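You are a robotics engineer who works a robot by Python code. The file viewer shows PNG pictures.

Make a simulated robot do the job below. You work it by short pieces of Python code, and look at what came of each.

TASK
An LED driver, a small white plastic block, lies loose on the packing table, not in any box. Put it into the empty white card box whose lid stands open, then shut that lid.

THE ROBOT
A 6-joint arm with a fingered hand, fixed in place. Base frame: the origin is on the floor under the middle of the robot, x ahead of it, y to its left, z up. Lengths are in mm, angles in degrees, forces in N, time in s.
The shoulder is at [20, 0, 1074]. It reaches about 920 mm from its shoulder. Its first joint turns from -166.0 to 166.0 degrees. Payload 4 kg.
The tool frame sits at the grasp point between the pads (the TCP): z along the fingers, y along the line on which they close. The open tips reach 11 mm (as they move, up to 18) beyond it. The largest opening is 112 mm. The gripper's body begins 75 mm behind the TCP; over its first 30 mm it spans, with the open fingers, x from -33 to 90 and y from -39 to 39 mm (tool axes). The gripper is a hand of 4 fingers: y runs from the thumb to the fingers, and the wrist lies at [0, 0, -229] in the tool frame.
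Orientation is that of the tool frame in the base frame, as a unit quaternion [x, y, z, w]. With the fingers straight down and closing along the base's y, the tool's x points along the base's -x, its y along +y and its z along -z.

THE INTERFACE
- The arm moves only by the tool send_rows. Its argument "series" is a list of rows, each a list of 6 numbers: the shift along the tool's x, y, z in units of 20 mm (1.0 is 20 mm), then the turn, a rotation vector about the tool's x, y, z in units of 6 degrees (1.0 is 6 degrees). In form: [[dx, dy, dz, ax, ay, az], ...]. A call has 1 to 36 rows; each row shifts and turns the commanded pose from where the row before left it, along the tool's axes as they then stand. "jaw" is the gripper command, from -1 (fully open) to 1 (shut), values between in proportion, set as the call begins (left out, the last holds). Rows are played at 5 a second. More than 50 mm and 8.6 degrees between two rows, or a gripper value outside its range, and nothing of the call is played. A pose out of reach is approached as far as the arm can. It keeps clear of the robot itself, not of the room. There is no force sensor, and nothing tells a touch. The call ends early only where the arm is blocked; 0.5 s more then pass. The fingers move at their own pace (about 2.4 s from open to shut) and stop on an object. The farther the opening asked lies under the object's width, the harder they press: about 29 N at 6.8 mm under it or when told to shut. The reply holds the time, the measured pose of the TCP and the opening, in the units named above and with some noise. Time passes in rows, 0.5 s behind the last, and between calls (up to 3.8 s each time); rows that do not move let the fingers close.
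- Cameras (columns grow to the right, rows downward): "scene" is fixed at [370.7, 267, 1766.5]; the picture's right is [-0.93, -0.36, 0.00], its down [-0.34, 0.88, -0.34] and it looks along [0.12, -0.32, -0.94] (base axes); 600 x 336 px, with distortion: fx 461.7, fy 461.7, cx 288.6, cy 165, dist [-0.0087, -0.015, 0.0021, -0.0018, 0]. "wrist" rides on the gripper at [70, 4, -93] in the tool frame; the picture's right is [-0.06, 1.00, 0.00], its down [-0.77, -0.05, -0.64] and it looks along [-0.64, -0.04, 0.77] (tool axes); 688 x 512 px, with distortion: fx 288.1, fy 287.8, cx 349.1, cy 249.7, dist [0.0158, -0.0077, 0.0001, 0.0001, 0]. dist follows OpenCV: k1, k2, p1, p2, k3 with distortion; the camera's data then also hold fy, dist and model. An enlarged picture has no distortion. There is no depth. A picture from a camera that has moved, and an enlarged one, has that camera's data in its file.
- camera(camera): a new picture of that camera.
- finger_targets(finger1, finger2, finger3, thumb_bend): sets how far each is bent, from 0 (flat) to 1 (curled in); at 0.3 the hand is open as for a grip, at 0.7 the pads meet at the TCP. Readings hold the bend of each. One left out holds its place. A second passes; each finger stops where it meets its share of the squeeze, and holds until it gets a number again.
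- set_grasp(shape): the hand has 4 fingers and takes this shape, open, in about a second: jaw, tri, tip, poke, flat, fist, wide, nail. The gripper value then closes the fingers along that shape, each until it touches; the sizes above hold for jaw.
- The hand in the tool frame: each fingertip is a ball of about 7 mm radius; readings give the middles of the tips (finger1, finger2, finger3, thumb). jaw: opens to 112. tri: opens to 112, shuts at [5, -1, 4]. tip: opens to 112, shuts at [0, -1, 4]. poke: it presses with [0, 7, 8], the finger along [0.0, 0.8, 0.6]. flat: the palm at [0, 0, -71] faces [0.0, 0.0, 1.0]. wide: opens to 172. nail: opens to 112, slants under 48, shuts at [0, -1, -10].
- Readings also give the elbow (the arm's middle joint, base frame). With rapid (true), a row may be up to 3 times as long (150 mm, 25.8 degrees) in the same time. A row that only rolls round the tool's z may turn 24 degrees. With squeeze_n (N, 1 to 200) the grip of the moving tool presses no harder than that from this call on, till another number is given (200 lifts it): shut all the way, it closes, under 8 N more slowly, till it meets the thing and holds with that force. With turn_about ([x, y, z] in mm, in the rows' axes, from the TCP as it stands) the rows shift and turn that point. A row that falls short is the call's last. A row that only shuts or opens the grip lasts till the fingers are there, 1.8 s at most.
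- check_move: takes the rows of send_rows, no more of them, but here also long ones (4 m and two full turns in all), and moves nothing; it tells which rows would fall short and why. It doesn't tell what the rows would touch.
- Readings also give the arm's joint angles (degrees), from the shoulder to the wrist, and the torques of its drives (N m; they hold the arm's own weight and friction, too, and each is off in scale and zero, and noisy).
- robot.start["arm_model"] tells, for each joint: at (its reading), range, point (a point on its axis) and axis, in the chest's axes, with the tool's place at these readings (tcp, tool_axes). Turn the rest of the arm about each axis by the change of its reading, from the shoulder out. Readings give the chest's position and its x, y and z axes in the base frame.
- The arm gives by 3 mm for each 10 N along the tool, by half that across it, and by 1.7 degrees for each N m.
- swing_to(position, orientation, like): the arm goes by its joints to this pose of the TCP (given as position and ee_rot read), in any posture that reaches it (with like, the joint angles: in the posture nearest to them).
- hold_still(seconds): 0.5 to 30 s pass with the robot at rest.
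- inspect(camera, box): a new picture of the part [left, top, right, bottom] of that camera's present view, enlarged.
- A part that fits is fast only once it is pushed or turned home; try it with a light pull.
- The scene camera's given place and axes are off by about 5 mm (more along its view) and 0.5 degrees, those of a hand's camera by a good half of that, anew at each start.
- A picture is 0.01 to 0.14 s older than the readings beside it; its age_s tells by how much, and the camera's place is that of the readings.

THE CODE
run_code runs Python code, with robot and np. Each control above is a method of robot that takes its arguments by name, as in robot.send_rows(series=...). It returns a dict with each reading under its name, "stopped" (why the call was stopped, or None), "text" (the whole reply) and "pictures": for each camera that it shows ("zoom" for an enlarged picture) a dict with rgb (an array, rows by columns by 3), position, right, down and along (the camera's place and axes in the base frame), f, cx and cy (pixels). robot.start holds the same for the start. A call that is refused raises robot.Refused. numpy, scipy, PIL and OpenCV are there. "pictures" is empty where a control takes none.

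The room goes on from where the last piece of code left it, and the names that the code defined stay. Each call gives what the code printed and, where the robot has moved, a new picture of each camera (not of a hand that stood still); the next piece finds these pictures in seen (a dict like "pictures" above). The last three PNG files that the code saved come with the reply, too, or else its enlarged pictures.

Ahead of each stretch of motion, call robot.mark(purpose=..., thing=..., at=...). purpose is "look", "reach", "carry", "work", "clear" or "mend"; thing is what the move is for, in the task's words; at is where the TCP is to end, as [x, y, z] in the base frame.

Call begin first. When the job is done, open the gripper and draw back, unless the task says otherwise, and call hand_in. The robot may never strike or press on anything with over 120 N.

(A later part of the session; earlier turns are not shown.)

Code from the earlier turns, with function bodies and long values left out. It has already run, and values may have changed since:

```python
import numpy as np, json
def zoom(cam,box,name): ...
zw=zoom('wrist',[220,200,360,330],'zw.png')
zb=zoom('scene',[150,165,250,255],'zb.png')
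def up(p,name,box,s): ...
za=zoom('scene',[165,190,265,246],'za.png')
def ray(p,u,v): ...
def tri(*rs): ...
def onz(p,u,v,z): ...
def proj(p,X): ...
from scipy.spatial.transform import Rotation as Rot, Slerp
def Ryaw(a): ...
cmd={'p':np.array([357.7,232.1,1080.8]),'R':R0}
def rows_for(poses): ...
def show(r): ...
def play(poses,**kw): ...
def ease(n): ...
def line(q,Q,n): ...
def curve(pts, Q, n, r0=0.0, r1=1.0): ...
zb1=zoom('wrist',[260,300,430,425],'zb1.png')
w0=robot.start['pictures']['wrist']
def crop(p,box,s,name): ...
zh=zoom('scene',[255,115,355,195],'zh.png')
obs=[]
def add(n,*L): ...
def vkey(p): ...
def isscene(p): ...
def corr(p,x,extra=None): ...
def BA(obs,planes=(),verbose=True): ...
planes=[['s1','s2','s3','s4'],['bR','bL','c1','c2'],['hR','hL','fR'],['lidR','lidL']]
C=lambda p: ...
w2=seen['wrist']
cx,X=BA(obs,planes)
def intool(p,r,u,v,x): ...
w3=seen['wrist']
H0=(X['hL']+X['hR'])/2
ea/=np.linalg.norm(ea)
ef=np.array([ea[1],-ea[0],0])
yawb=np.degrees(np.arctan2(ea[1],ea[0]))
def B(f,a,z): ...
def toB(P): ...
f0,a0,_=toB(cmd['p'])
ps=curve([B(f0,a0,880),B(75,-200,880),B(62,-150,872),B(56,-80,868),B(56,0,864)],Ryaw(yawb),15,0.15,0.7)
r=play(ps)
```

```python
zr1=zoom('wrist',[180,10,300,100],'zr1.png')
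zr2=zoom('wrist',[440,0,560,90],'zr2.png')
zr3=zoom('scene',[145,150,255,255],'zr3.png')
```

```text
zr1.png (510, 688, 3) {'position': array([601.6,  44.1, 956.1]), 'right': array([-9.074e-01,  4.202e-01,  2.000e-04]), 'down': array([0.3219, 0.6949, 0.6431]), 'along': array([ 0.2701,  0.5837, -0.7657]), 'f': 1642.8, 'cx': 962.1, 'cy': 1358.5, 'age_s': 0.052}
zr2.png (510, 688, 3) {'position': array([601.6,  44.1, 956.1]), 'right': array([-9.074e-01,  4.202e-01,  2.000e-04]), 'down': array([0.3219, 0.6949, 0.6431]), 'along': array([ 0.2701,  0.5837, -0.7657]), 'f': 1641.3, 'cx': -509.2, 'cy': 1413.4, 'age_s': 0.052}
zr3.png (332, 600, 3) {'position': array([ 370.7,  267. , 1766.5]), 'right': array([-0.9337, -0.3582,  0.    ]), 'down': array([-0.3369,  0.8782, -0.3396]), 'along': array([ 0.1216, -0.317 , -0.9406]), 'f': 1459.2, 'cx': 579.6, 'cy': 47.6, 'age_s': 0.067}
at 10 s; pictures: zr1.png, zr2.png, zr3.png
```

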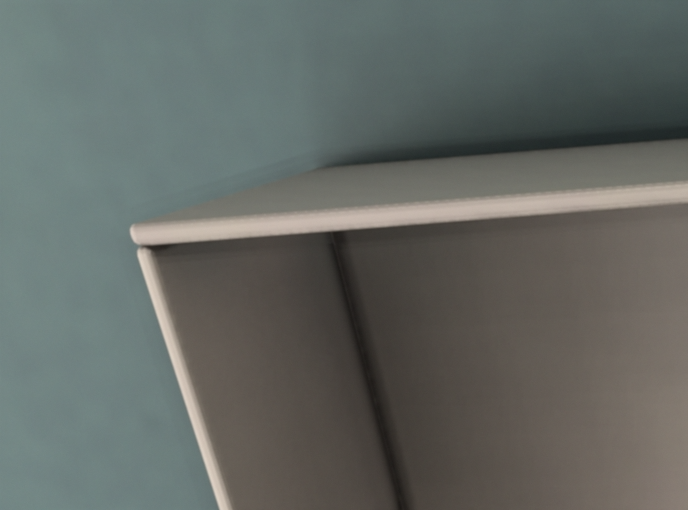

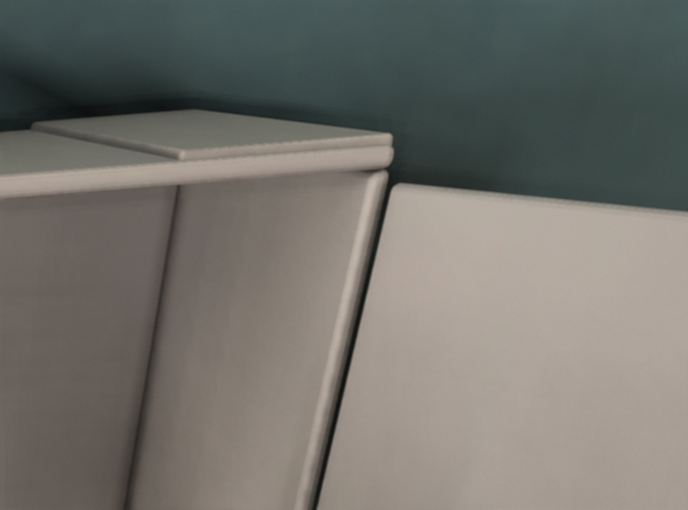

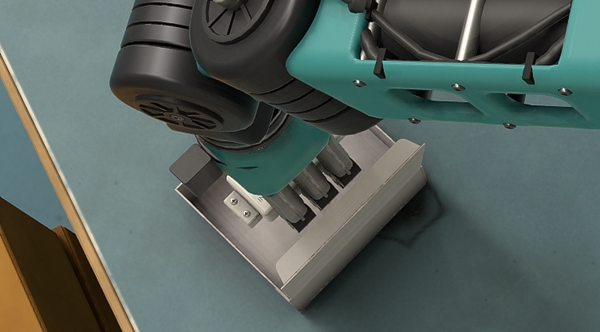

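```python
add('fR',(zr1,131,228));add('hR',(zr2,393,149));add('bR',(zr2,197,111))
add('bF',(zr1,325,167),(zb1,75,130))
planes[1].append('bF')
cx,X=BA(obs,planes)
for k in ('fR','hR','hL','bR','bF','lidR','lidL'): print(k,toB(X[k]))
print('tcp',toB(r['position']))
```

```text
cost 12.60389416735624 scene [ 0.44  1.6  -6.16 -0.22  0.13 -0.27] wrist [-1.01 -0.2   0.29 -0.19 -0.35 -0.12]
[[-0.02 -0.06  0.07  0.05 -0.   -0.04]
 [ 0.77 -0.42 -0.24  0.01  0.03  0.06]
 [-0.44  0.27  0.32 -0.07 -0.05 -0.05]
 [-0.07  0.13 -0.12 -0.03 -0.02 -0.  ]]
bF [656.4  32.4 789.5] [1.4 1.4 3. ]
bL [598.5 185.1 789.5] [1.3 1.2 3. ]
bR [555.   71.7 789.7] [1.3 1.3 2.9]
c1 [368.5 -50.2 789.8] [1.7 1.6 2.9]
c2 [308.7  -3.6 789.6] [1.7 1.7 3. ]
fR [657.2  32.4 828.6] [1.4 1.5 3. ]
hL [599.1 185.2 828.6] [1.3 1.2 3. ]
hR [555.6  72.1 828.4] [1.3 1.3 2.9]
lidL [580.1 190.5 936.4] [1.4 1.1 3.1]
lidR [537.7  81.  936.5] [1.4 1.4 3.1]
s1 [518.5 -28.3 801.9] [1.5 1.5 3. ]
s2 [508.2 -22.3 801.8] [1.5 1.5 2.9]
s3 [478.7 -95.5 801.8] [1.6 1.6 3. ]
s4 [468.4 -89.4 801.7] [1.6 1.6 3. ]
[-0.5  0.6 -0.3 -0.4  0.2  0.3  0.   0.2 -0.1 -0.5  0.1  0.4 -0.2  0.5
  0.3 -0.4 -0.  -0.  -0.2  0.2 -0.3  0.1  0.  -0.1  0.  -0.1  0.1 -0.1
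  0.1 -0.   0.   0.1 -1.2  0.6  0.6  0.1  0.2  0.3 -0.2  0.  -0.1 -0.2
  0.2 -0.8 -1.3 -0.5 -0.4 -1.1  1.5  0.5  0.1 -0.3 -0.6  0.5  0.3 -0.4
 -0.1 -0.1 -0.3  0.7  0.3  0.1 -0.  -0.2  0.3  0.   0.   0.1  0.2 -0.3
  0.1 -0.  -0.2  0.3  0.   0.  -0.  -0.2  0.2  0.4 -0.3 -0.   1.9  0.1]
fR [108.8 -61.  828.6]
hR [-3.000e-01 -6.070e+01  8.284e+02]
hL [-6.000e-01  6.050e+01  8.286e+02]
bR [-7.000e-01 -6.120e+01  7.897e+02]
bF [108.1 -61.2 789.5]
lidR [-20.2 -58.8 936.5]
lidL [-20.3  58.6 936.4]
tcp [ 5.740e+01 -6.000e-01  8.639e+02]
at 10 s; pictures: none, as the robot has not moved
```

```python
ps=line(B(54.5,0,808),Ryaw(yawb),7)
r=play(ps);print(toB(r['position']))
```

```text
t 12.3 stop None pos [629.9, 108.9, 809.0] cmd [628.6 108.8 808. ] roterr [-0.  -0.2 -0. ] gap 33.7
 tips [[18.5, 22.3, 3.9], [-0.6, 21.9, 4.1], [-18.7, 21.9, 3.8], [0.4, -24.8, 2.5]] bend [0.59, 0.59, 0.59, 0.57]
 q [-10.1, 64.5, 0.0, 66.5, -0.2, 49.0, -148.6] tau [-0.83, -21.82, 0.72, -4.4, -0.27, -0.12, -0.05]
[5.57e+01 5.00e-01 8.09e+02]
at 12 s; pictures: scene, wrist
```

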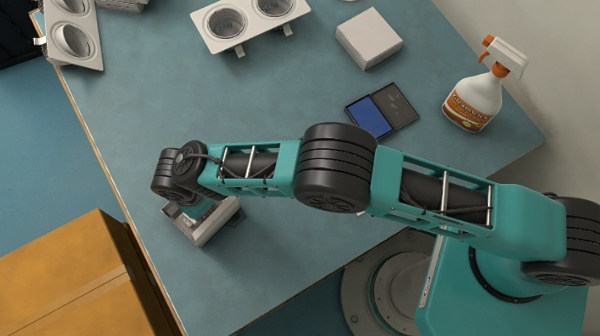

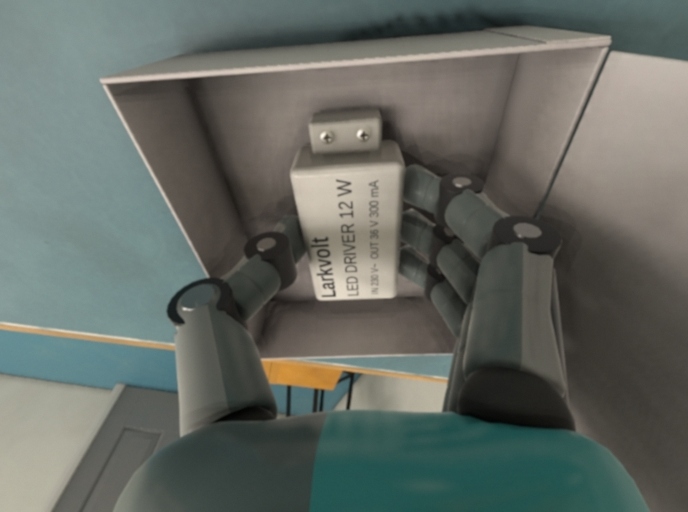

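```python
robot.mark(purpose='clear',thing='LED driver',at=[float(v) for v in B(62,0,880).round(1)])
p0=B(54.5,0,807);Rb=Ryaw(yawb)
ps=[(p0,Rb),(p0,Rb),(p0,Rb)]
sv=cmd['p'].copy();cmd['p']=p0
ps+=curve([B(54.5,0,860),B(55,0,865),B(62,0,882)],Rb,7);cmd['p']=sv
for p,_ in ps: print(toB(p))
r=play(ps,jaw=0.16);print(toB(r['position']))
```

```text
[ 54.5  -0.  807. ]
[ 54.5  -0.  807. ]
[ 54.5  -0.  807. ]
[ 54.5  -0.  812.9]
[ 54.5  -0.  823.5]
[ 54.7  -0.  837.4]
[ 55.2  -0.  852.5]
[ 56.9   0.  866.3]
[ 59.8  -0.  876.5]
[ 62.   0. 882.]
t 14.5 stop None pos [635.7, 104.9, 882.4] cmd [635.6 106.1 882. ] roterr [-0.  -0.2 -0. ] gap 47.4
 tips [[18.3, 30.4, 3.7], [0.6, 30.2, 3.5], [-18.8, 30.0, 4.2], [-0.3, -31.5, 2.5]] bend [0.54, 0.54, 0.54, 0.53]
 q [-9.7, 58.8, 0.0, 64.2, -0.2, 56.9, -148.9] tau [0.24, -23.82, 0.66, -5.76, 0.06, 0.03, -0.1]
[ 62.5  -1.1 882.4]
at 15 s; pictures: scene, wrist
```

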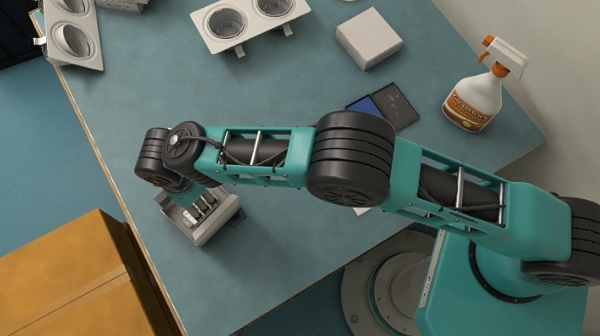

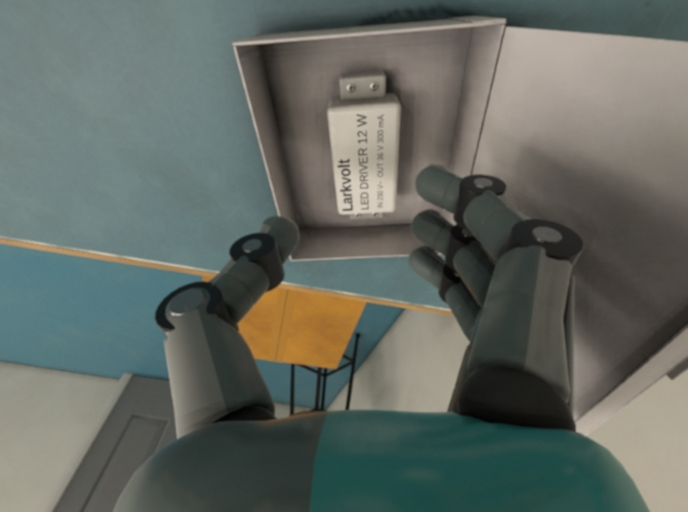

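```python
def Rt(t): return Rot.from_rotvec(-ea*t,degrees=True)*Rb
print(Rt(35).apply([0,0,1])@ef)
HF,HZ=-0.3,829.0
def lidpose(th,rho,tilt,off=8.2):
    c,s=np.cos(np.radians(th)),np.sin(np.radians(th))
    T=B(HF+rho*c-off*s,0,HZ+rho*s+off*c);R=Rt(tilt)
    return T-R.apply([0,-8,3]),R
def tilt_of(th): return 32*np.clip((th-10)/90,0,1)
def rho_of(th): return 94+5*np.clip(th/100,0,1)
pre,Rpre=lidpose(100.4,99,32,off=17)
print(toB(pre))
ps=curve([B(66,0,960),B(45,0,990),B(-40,0,985),B(-75,0,965),B(-62,0,922),pre],Rpre,13,0.25,0.85)
hand_open=[(0,30,4,7),(0,38,-14,8),(0,44,-41,10),(0,30,-75,10),(0,-31,3,7),(0,-38,-15,8),(0,-46,-41,10),(0,-20,-72,10)]
hand_shut=[(0,7,4,7),(0,22,-10,8),(0,35,-35,10),(0,30,-75,10),(0,-8,3,7),(0,-21,-12,8),(0,-38,-34,10),(0,-20,-72,10)]
def lidpts(th):
    c,s=np.cos(np.radians(th)),np.sin(np.radians(th))
    return np.array([[HF+q*c,HZ+q*s] for q in np.linspace(0,110,56)]+[[HF+108*c+q*s,HZ+108*s-q*c] for q in np.linspace(0,18,10)])
def clear(p,R,th,hand):
    L=lidpts(th);best=1e9
    for i in (0,1,2,4,5,6):
        for s in np.linspace(0,1,8):
            h=np.array(hand[i])*(1-s)+np.array(hand[i+1])*s
            q=toB(p+R.apply(h[:3]))[[0,2]];best=min(best,np.linalg.norm(L-q,axis=1).min()-h[3])
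    return round(best,1)
for p,R in ps: print(toB(p),clear(p,R,100.4,hand_open),clear(p,R,100.4,hand_shut))
for th in (100,90,80,60,40,20,10,0):
    p,R=lidpose(th,rho_of(th),tilt_of(th));print(th,toB(p),clear(p,R,th,hand_shut))
full=ps+[lidpose(th,rho_of(th),tilt_of(th)) for th in range(100,-1,-10)]
print(np.abs(np.array(rows_for(full))).max(0))
print(robot.check_move(series=rows_for(full))['text'])
```

```text
0.5735764363510462
[-43.3  -0.  921.6]
[ 62.3  -0.  889.4] 11.9 20.9
[ 62.3   0.  901.1] 10.7 19.5
[ 61.    0.  916.8] 13.8 21.1
[ 56.2   0.  935.3] 15.0 26.6
[ 44.9   0.  953.6] 12.4 25.5
[ 25.9   0.  966.6] 11.8 23.8
[  2.8  -0.  972. ] 16.0 20.7
[-20.4  -0.  970.3] 25.3 20.3
[-40.5  -0.  962.6] 29.6 21.8
[-53.9  -0.  949.2] 19.3 21.8
[-56.1  -0.  934. ] 6.4 19.7
[-50.    0.  924.2] -4.8 11.8
[-43.3  -0.  921.6] -6.4 4.6
100 [-33.9  -0.  923.4] -3.3
90 [-17.    0.  926.3] -2.1
80 [1.000e-01 0.000e+00 9.263e+02] -0.7
60 [ 32.6  -0.  917.5] 1.3
40 [ 59.6  -0.  898.5] 1.2
20 [ 78.    0.  871.7] 1.2
10 [ 83.3  -0.  856.5] 1.2
0 [ 85.7   0.  840.2] 0.3
[6.32712349e-15 1.13374745e+00 9.23952386e-01 9.55134216e-01
 5.30177513e-16 2.25349784e-15]
every row is in reach
fingertips at the last pose, as now bent (base frame): [[622.0, 90.0, 836.0], [629.0, 108.0, 836.0], [636.0, 126.0, 836.0], [687.0, 86.0, 837.0]]
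at 15 s; pictures: scene, wrist
```

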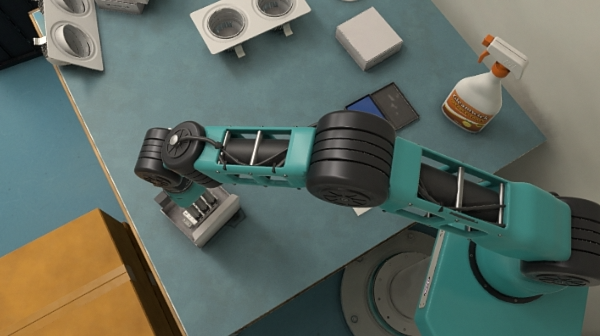

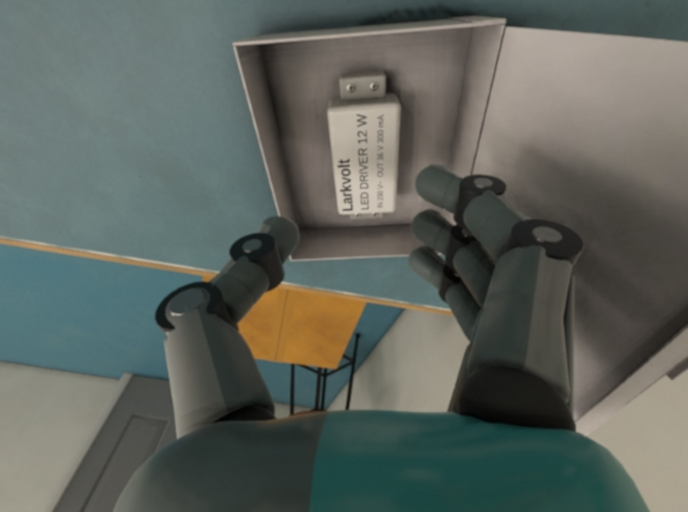

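```python
robot.mark(purpose='reach',thing='lid of the white card box',at=[float(v) for v in pre.round(1)])
r=play(ps,jaw=1,squeeze_n=15);print(toB(r['position']))
wp=r['pictures'].get('wrist') if r.get('pictures') else None
```

```text
t 17.5 stop None pos [537.3, 144.5, 920.6] cmd [537.5 144.2 921.6] roterr [-0.4 -0.2 -0. ] gap 0.0
 tips [[18.8, -2.4, 2.7], [-0.3, 5.1, 5.6], [-19.2, -2.3, 3.1], [-0.4, -5.1, 1.6]] bend [0.74, 0.7, 0.74, 0.71]
 q [-28.9, 38.3, 0.0, 112.9, 23.8, 6.4, -137.4] tau [0.37, -18.45, 0.62, -4.12, 0.69, -0.4, -0.07]
[-4.350e+01  2.000e-01  9.206e+02]
at 18 s; pictures: scene, wrist
```

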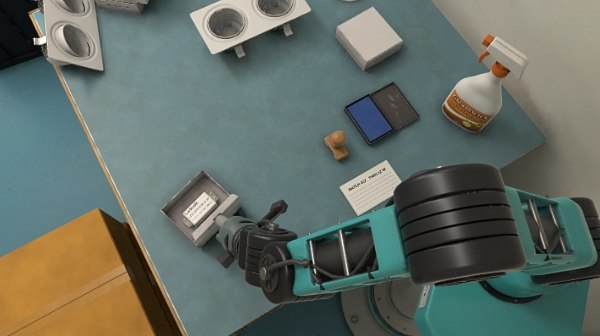

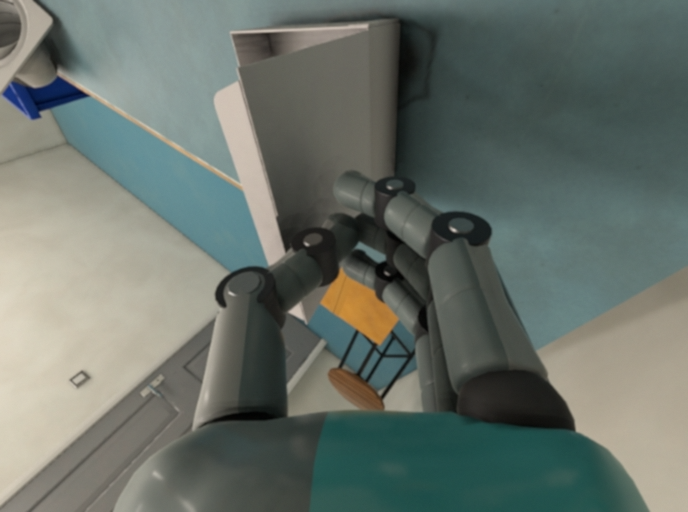

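```python
w5=seen['wrist']
def lidpose(th,rho,tilt,off=8.2):
    c,s=np.cos(np.radians(th)),np.sin(np.radians(th))
    R=Rt(tilt);u=ef*c+np.array([0,0,s]);n=-ef*s+np.array([0,0,c]);Hh=B(HF,0,HZ)
    tips=R.apply(np.array([[0,-2.4,2.9],[0,5.1,5.6],[0,-5.1,1.6]]))
    return Hh+u*(rho-tips[0]@u)+n*(off-(tips@n).min()),R
rho_of=lambda th:94+5*np.clip(th/100,0,1)
end=lidpose(0,rho_of(0),0)[0];print(toB(end))
robot.mark(purpose='work',thing='lid of the white card box',at=[float(v) for v in end.round(1)])
ps=[lidpose(th,rho_of(th),tilt_of(th)) for th in (102,97,91,85,80,76)]
r=play(ps);print(toB(r['position']))
```

```text
[ 91.3  -0.  842.8]
t 19.2 stop None pos [586.2, 124.0, 927.0] cmd [587.8 124.7 927.9] roterr [ 0.3  0.  -0.2] gap 0.0
 tips [[19.2, -5.2, 0.6], [-0.3, 7.2, 6.5], [-19.1, -4.3, 0.8], [0.0, -1.6, 0.4]] bend [0.76, 0.69, 0.76, 0.73]
 q [-20.7, 41.4, 0.0, 98.4, 16.8, 21.3, -147.0] tau [0.57, -20.03, 0.72, -4.99, 0.38, -0.25, -0.1]
[  9.5  -1.2 927. ]
at 19 s; pictures: scene, wrist
```

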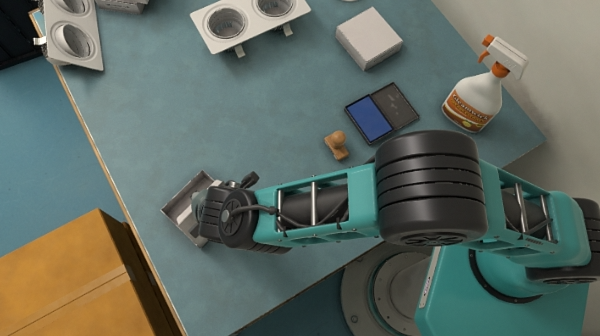

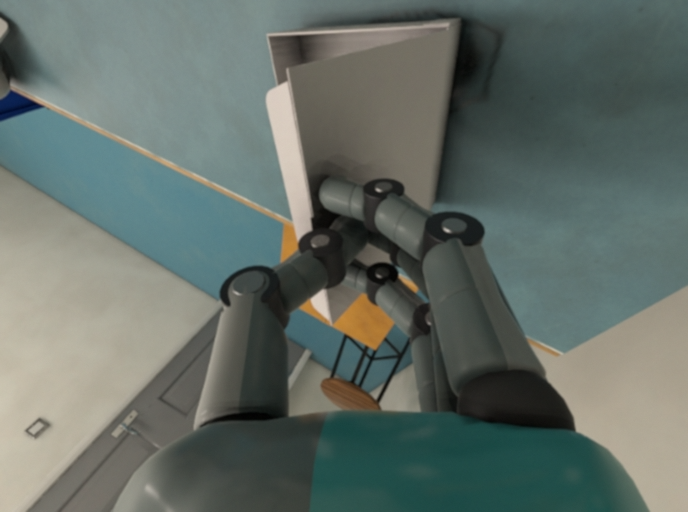

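```python
w6=seen['wrist']
zl=zoom('wrist',[250,5,480,160],'zl.png')
def ona(p,u,v,a):
    o,d=ray(C(p),u,v);t=(a-(o-H0)@ea)/(d@ea);return toB(o+d*t)
print(ona(w6,288,68,-58.7),ona(w6,268,34,-61),ona(w6,460,18,-61),ona(w6,266,97,-54))
print(ona(w5,237,67,-58.7),ona(w5,231,31,-61),ona(w5,214,97,-54))
```

```text
zl.png (510, 688, 3) {'position': array([ 524.4,   73.4, 1010.8]), 'right': array([-0.83  ,  0.3882, -0.4006]), 'down': array([0.0775, 0.7914, 0.6064]), 'along': array([ 0.5524,  0.4722, -0.6869]), 'f': 864.9, 'cx': 296.6, 'cy': 754.0, 'age_s': 0.034}
[ 26.2 -58.7 931.5] [105.9 -61.  831.2] [  1.6 -61.  780.5] [ 26.5 -54.  943.3]
[-16.9 -58.7 931.8] [113.2 -61.  822. ] [-20.2 -54.  944.4]
at 19 s; pictures: zl.png
```

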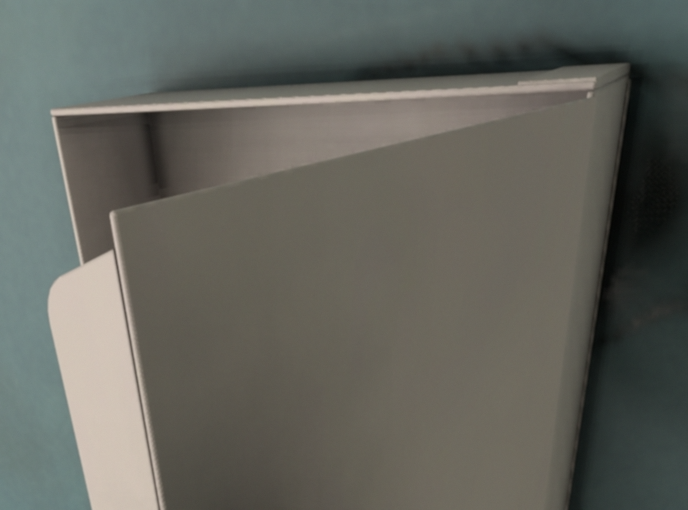

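```python
for k,uv in (('fR',(51,110)),('bR',(629,64)),('hR',(596,85))): print(k,proj(C(zl),X[k]).round(),uv)
for th in (70,72,74,76,78):
    c,s=np.cos(np.radians(th)),np.sin(np.radians(th))
    print(th,proj(C(zl),B(HF+109.5*c,-58.7,HZ+109.5*s)).round(),(110,211))
# flap tip: ray of its rounded corner, at a few places along the hinge
for a in (-54,-50,-46,-42): print(a,ona(zl,49,310,a))
print('flap from first views',toB(tri(ray(C(za),403,23),ray(C(zw),155,377))[0]),toB(tri(ray(C(za),166,260),ray(C(zw),470,439))[0]))
print(toB(onz(C(za),280,141,939)),toB(onz(C(za),310,168,936.5)))
```

```text
fR [ 51. 109.] (51, 110)
bR [632.  63.] (629, 64)
hR [596.  83.] (596, 85)
70 [ 18. 212.] (110, 211)
72 [ 40. 214.] (110, 211)
74 [ 65. 216.] (110, 211)
76 [ 92. 218.] (110, 211)
78 [121. 220.] (110, 211)
-54 [ 23.5 -54.  947.3]
-50 [ 35.9 -50.  932.1]
-46 [ 48.4 -46.  917. ]
-42 [ 60.8 -42.  901.8]
flap from first views [ -9.4 -51.2 940.1] [ -8.8  51.  939.5]
[ -7.8   1.4 939. ] [-20.    1.  936.5]
at 19 s; pictures: none, as the robot has not moved
```

```python
def lidpose(th,rho,tilt,off=8.2):
    c,s=np.cos(np.radians(th)),np.sin(np.radians(th))
    R=Rt(tilt);u=ef*c+np.array([0,0,s]);n=-ef*s+np.array([0,0,c]);Hh=B(HF,0,HZ)
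    tips=R.apply(np.array([[0,-10,3],[0,9.3,4]]))
    return Hh+u*(rho-tips[0]@u)+n*(off-(tips@n).min()),R
rho_of=lambda th:99+1*np.clip(th/76,0,1)
ths=(71,66,59,51,43,35,28,21,15,11,9)
ps=[lidpose(th,rho_of(th),tilt_of(th)) for th in ths]
print(toB(cmd['p']))
for p,_ in ps: print(toB(p))
r=play(ps,jaw=0.92);print(toB(r['position']))
```

```text
[ 10.7   0.  927.9]
[ 14.1   0.  925.3]
[ 22.4  -0.  923. ]
[ 33.6  -0.  918.6]
[ 45.6  -0.  912. ]
[ 56.5   0.  903.8]
[ 66.1   0.  894.2]
[ 73.3   0.  884.8]
[ 79.3  -0.  874.5]
[ 83.3   0.  865.3]
[ 85.4   0.  858.9]
[ 86.3   0.  855.6]
t 21.6 stop None pos [658.7, 97.2, 856.3] cmd [658.3  97.3 855.6] roterr [-0.3 -0.  -0. ] gap 3.6
 tips [[19.4, 8.5, 3.0], [-0.3, 9.0, 4.8], [-18.7, 9.0, 4.9], [0.3, -9.9, 2.7]] bend [0.68, 0.68, 0.68, 0.69]
 q [-8.5, 64.8, 0.0, 55.7, -0.3, 59.6, -150.1] tau [0.23, -25.92, 0.52, -5.58, -0.03, -0.08, -0.06]
[ 86.8   0.  856.3]
at 22 s; pictures: scene, wrist
```

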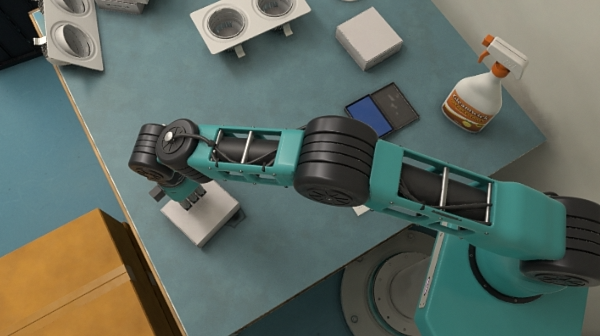

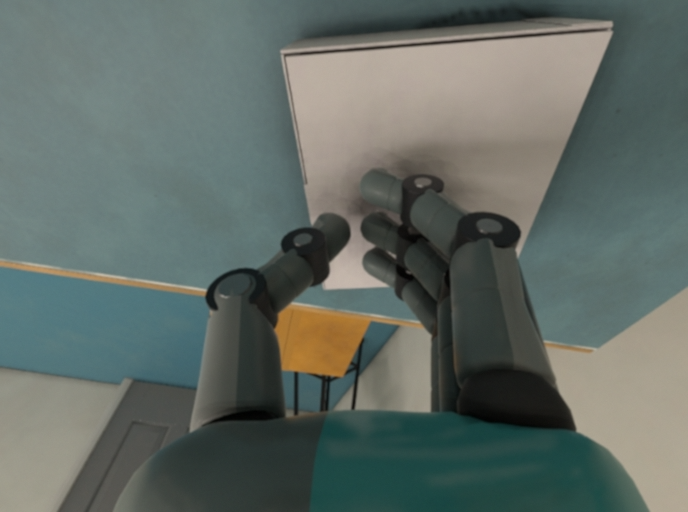

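```python
w7=seen['wrist']
zc1=zoom('wrist',[260,25,380,115],'zc1.png')
zc2=zoom('wrist',[510,0,630,90],'zc2.png')
zc3=zoom('scene',[150,180,255,255],'zc3.png')
for k in ('fR','hR','bF','bR'): print(k,proj(C(zc1),X[k]).round(),proj(C(zc2),X[k]).round())
```

```text
zc1.png (510, 688, 3) {'position': array([629.9,  32.3, 949.2]), 'right': array([-0.9069,  0.4214,  0.0046]), 'down': array([0.3254, 0.6932, 0.6431]), 'along': array([ 0.2679,  0.5847, -0.7658]), 'f': 1647.5, 'cx': 509.8, 'cy': 1277.8, 'age_s': 0.051}
zc2.png (510, 688, 3) {'position': array([629.9,  32.3, 949.2]), 'right': array([-0.9069,  0.4214,  0.0046]), 'down': array([0.3254, 0.6932, 0.6431]), 'along': array([ 0.2679,  0.5847, -0.7658]), 'f': 1627.7, 'cx': -896.7, 'cy': 1405.9, 'age_s': 0.051}
zc3.png (332, 600, 3) {'position': array([ 370.7,  267. , 1766.5]), 'right': array([-0.9337, -0.3582,  0.    ]), 'down': array([-0.3369,  0.8782, -0.3396]), 'along': array([ 0.1216, -0.317 , -0.9406]), 'f': 2043.5, 'cx': 680.6, 'cy': -66.2, 'age_s': 0.066}
fR [120. 136.] [-1282.   278.]
hR [1994.  -12.] [569. 131.]
bF [219.  74.] [-1184.   217.]
bR [1649.  -46.] [229.  98.]
at 22 s; pictures: zc1.png, zc2.png, zc3.png
```

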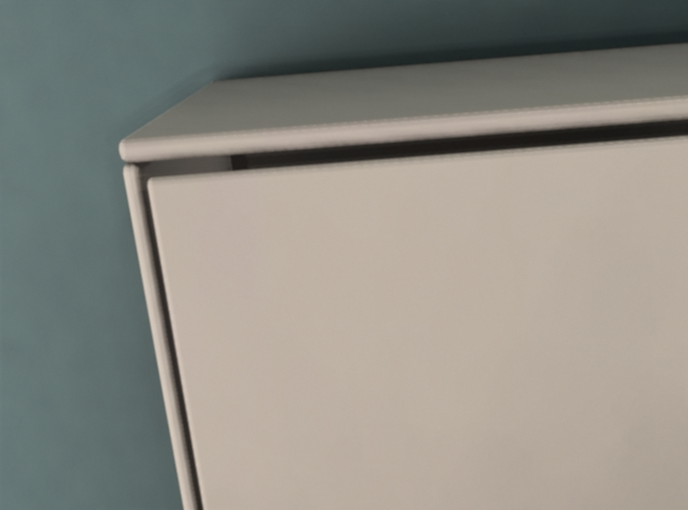

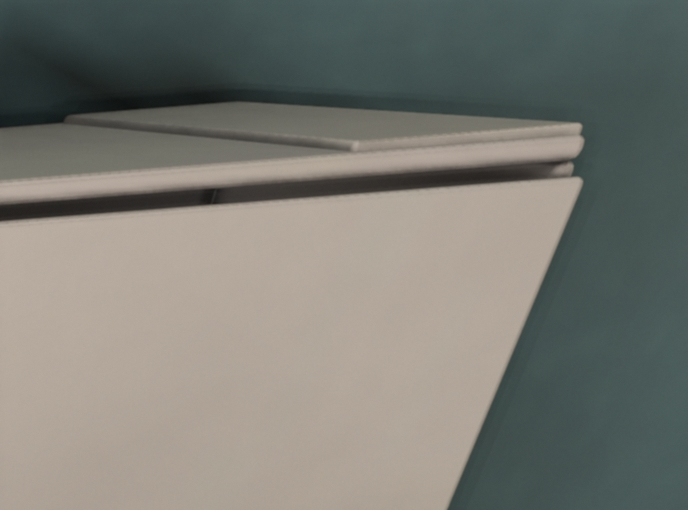

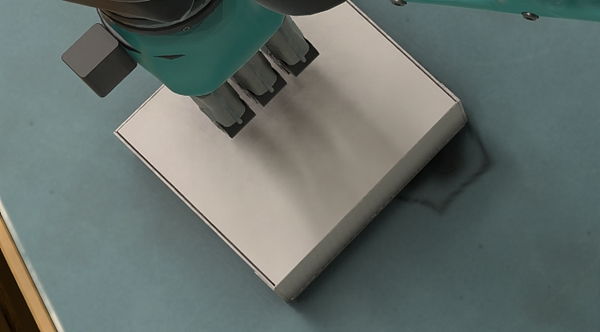

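```python
zc4=zoom('wrist',[270,150,350,210],'zc4.png')
for z in (828.6,829.6,831,833):
    print(z,'lid front',toB(onz(C(zc1),148,180,z)),'lid rear',toB(onz(C(zc2),583,180,z)),'wall',toB(onz(C(zc1),120,144,z)),toB(onz(C(zc2),584,139,z)))
print(tri(ray(C(zc1),148,180),ray(C(zc3),0,0)) if 0 else '')
zc5=zoom('scene',[155,195,205,235],'zc5.png')
zc6=zoom('scene',[325,0,415,80],'zc6.png')
```

```text
zc4.png (510, 688, 3) {'position': array([629.9,  32.3, 949.2]), 'right': array([-0.9069,  0.4214,  0.0046]), 'down': array([0.3254, 0.6932, 0.6431]), 'along': array([ 0.2679,  0.5847, -0.7658]), 'f': 2447.3, 'cx': 675.6, 'cy': 846.4, 'age_s': 0.051}
828.6 lid front [107.6 -58.7 828.6] lid rear [ -2.2 -58.3 828.6] wall [108.9 -60.6 828.6] [ -1.2 -60.3 828.6]
829.6 lid front [107.3 -58.8 829.6] lid rear [ -1.5 -58.5 829.6] wall [108.7 -60.6 829.6] [-5.000e-01 -6.040e+01  8.296e+02]
831 lid front [107.1 -58.9 831. ] lid rear [-4.00e-01 -5.86e+01  8.31e+02] wall [108.4 -60.7 831. ] [ 5.00e-01 -6.05e+01  8.31e+02]
833 lid front [106.7 -59.2 833. ] lid rear [  1.  -58.8 833. ] wall [108.  -60.9 833. ] [  1.9 -60.7 833. ]

zc5.png (332, 600, 3) {'position': array([ 370.7,  267. , 1766.5]), 'right': array([-0.9337, -0.3582,  0.    ]), 'down': array([-0.3369,  0.8782, -0.3396]), 'along': array([ 0.1216, -0.317 , -0.9406]), 'f': 3835.5, 'cx': 1200.9, 'cy': -248.9, 'age_s': 0.066}
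zc6.png (332, 600, 3) {'position': array([ 370.7,  267. , 1766.5]), 'right': array([-0.9337, -0.3582,  0.    ]), 'down': array([-0.3369,  0.8782, -0.3396]), 'along': array([ 0.1216, -0.317 , -0.9406]), 'f': 1895.6, 'cx': -36.2, 'cy': 681.5, 'age_s': 0.066}
at 22 s; pictures: zc4.png, zc5.png, zc6.png
```

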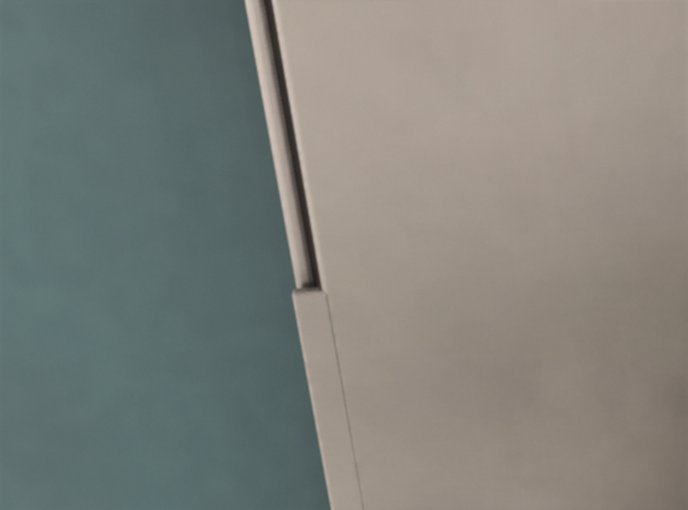

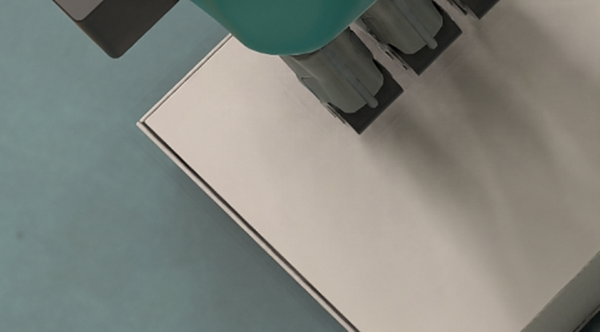

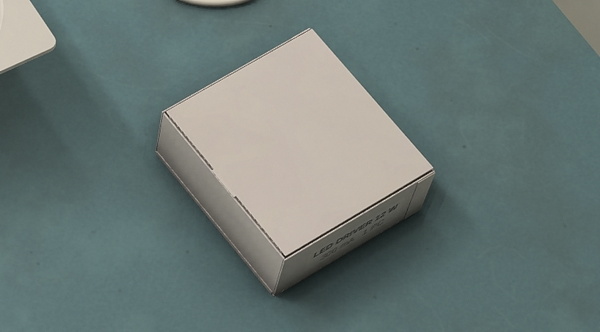

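```python
endp=B(20,-40,1010)
robot.mark(purpose='clear',thing='lid of the white card box',at=[float(v) for v in endp.round(1)])
ps=curve([B(86,0,940),endp],Rb,10)
r=play(ps,jaw=-1,squeeze_n=200)
ze=zoom('scene',[150,165,255,255],'ze.png')
```

```text
t 24.0 stop None pos [582.0, 82.8, 1010.5] cmd [ 582.   84. 1010.] roterr [-0.1 -0.1 -0. ] gap 111.7
 tips [[18.7, 61.9, 4.6], [0.2, 62.7, 3.3], [-19.5, 63.0, 4.4], [0.6, -63.4, 3.0]] bend [0.3, 0.3, 0.3, 0.29]
 q [-8.3, 40.9, 0.0, 76.2, -0.3, 62.9, -150.1] tau [0.44, -20.39, 0.74, -6.07, 0.02, 0.03, -0.09]
ze.png (332, 600, 3) {'position': array([ 370.7,  267. , 1766.5]), 'right': array([-0.9337, -0.3582,  0.    ]), 'down': array([-0.3369,  0.8782, -0.3396]), 'along': array([ 0.1216, -0.317 , -0.9406]), 'f': 1702.7, 'cx': 617.1, 'cy': 0.2, 'age_s': 0.065}
at 24 s; pictures: scene, wrist, ze.png
```

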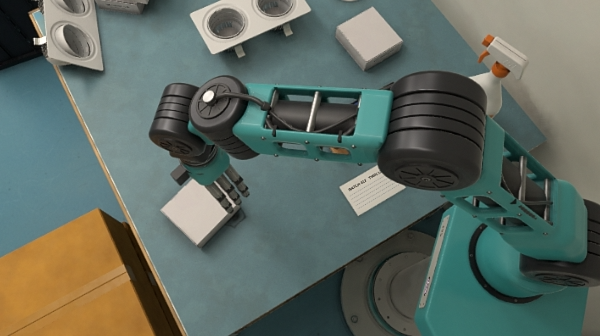

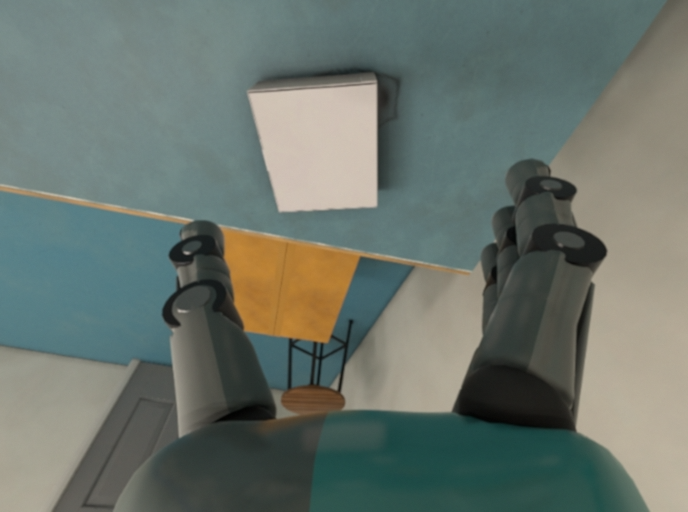

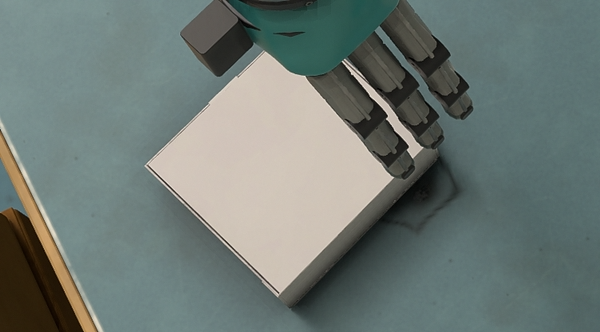

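```python
zf=zoom('wrist',[225,60,405,220],'zf.png')
print(toB(onz(C(ze),145,165,828.7)))
```

```text
zf.png (510, 688, 3) {'position': array([ 552.1,   20.8, 1103. ]), 'right': array([-9.072e-01,  4.208e-01,  1.000e-04]), 'down': array([0.3226, 0.6953, 0.6422]), 'along': array([ 0.2702,  0.5827, -0.7666]), 'f': 921.6, 'cx': 452.6, 'cy': 604.3, 'age_s': 0.05}
[108.8  60.3 828.7]
at 24 s; pictures: zf.png
```

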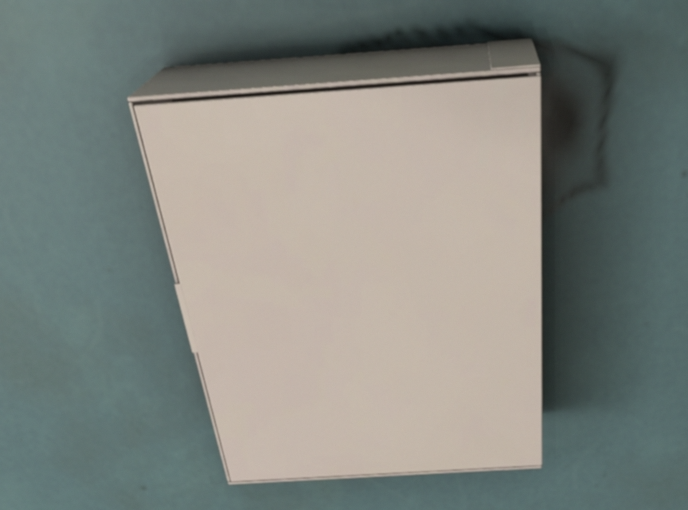

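Request:
hand_in()

```text
Handed in.
```

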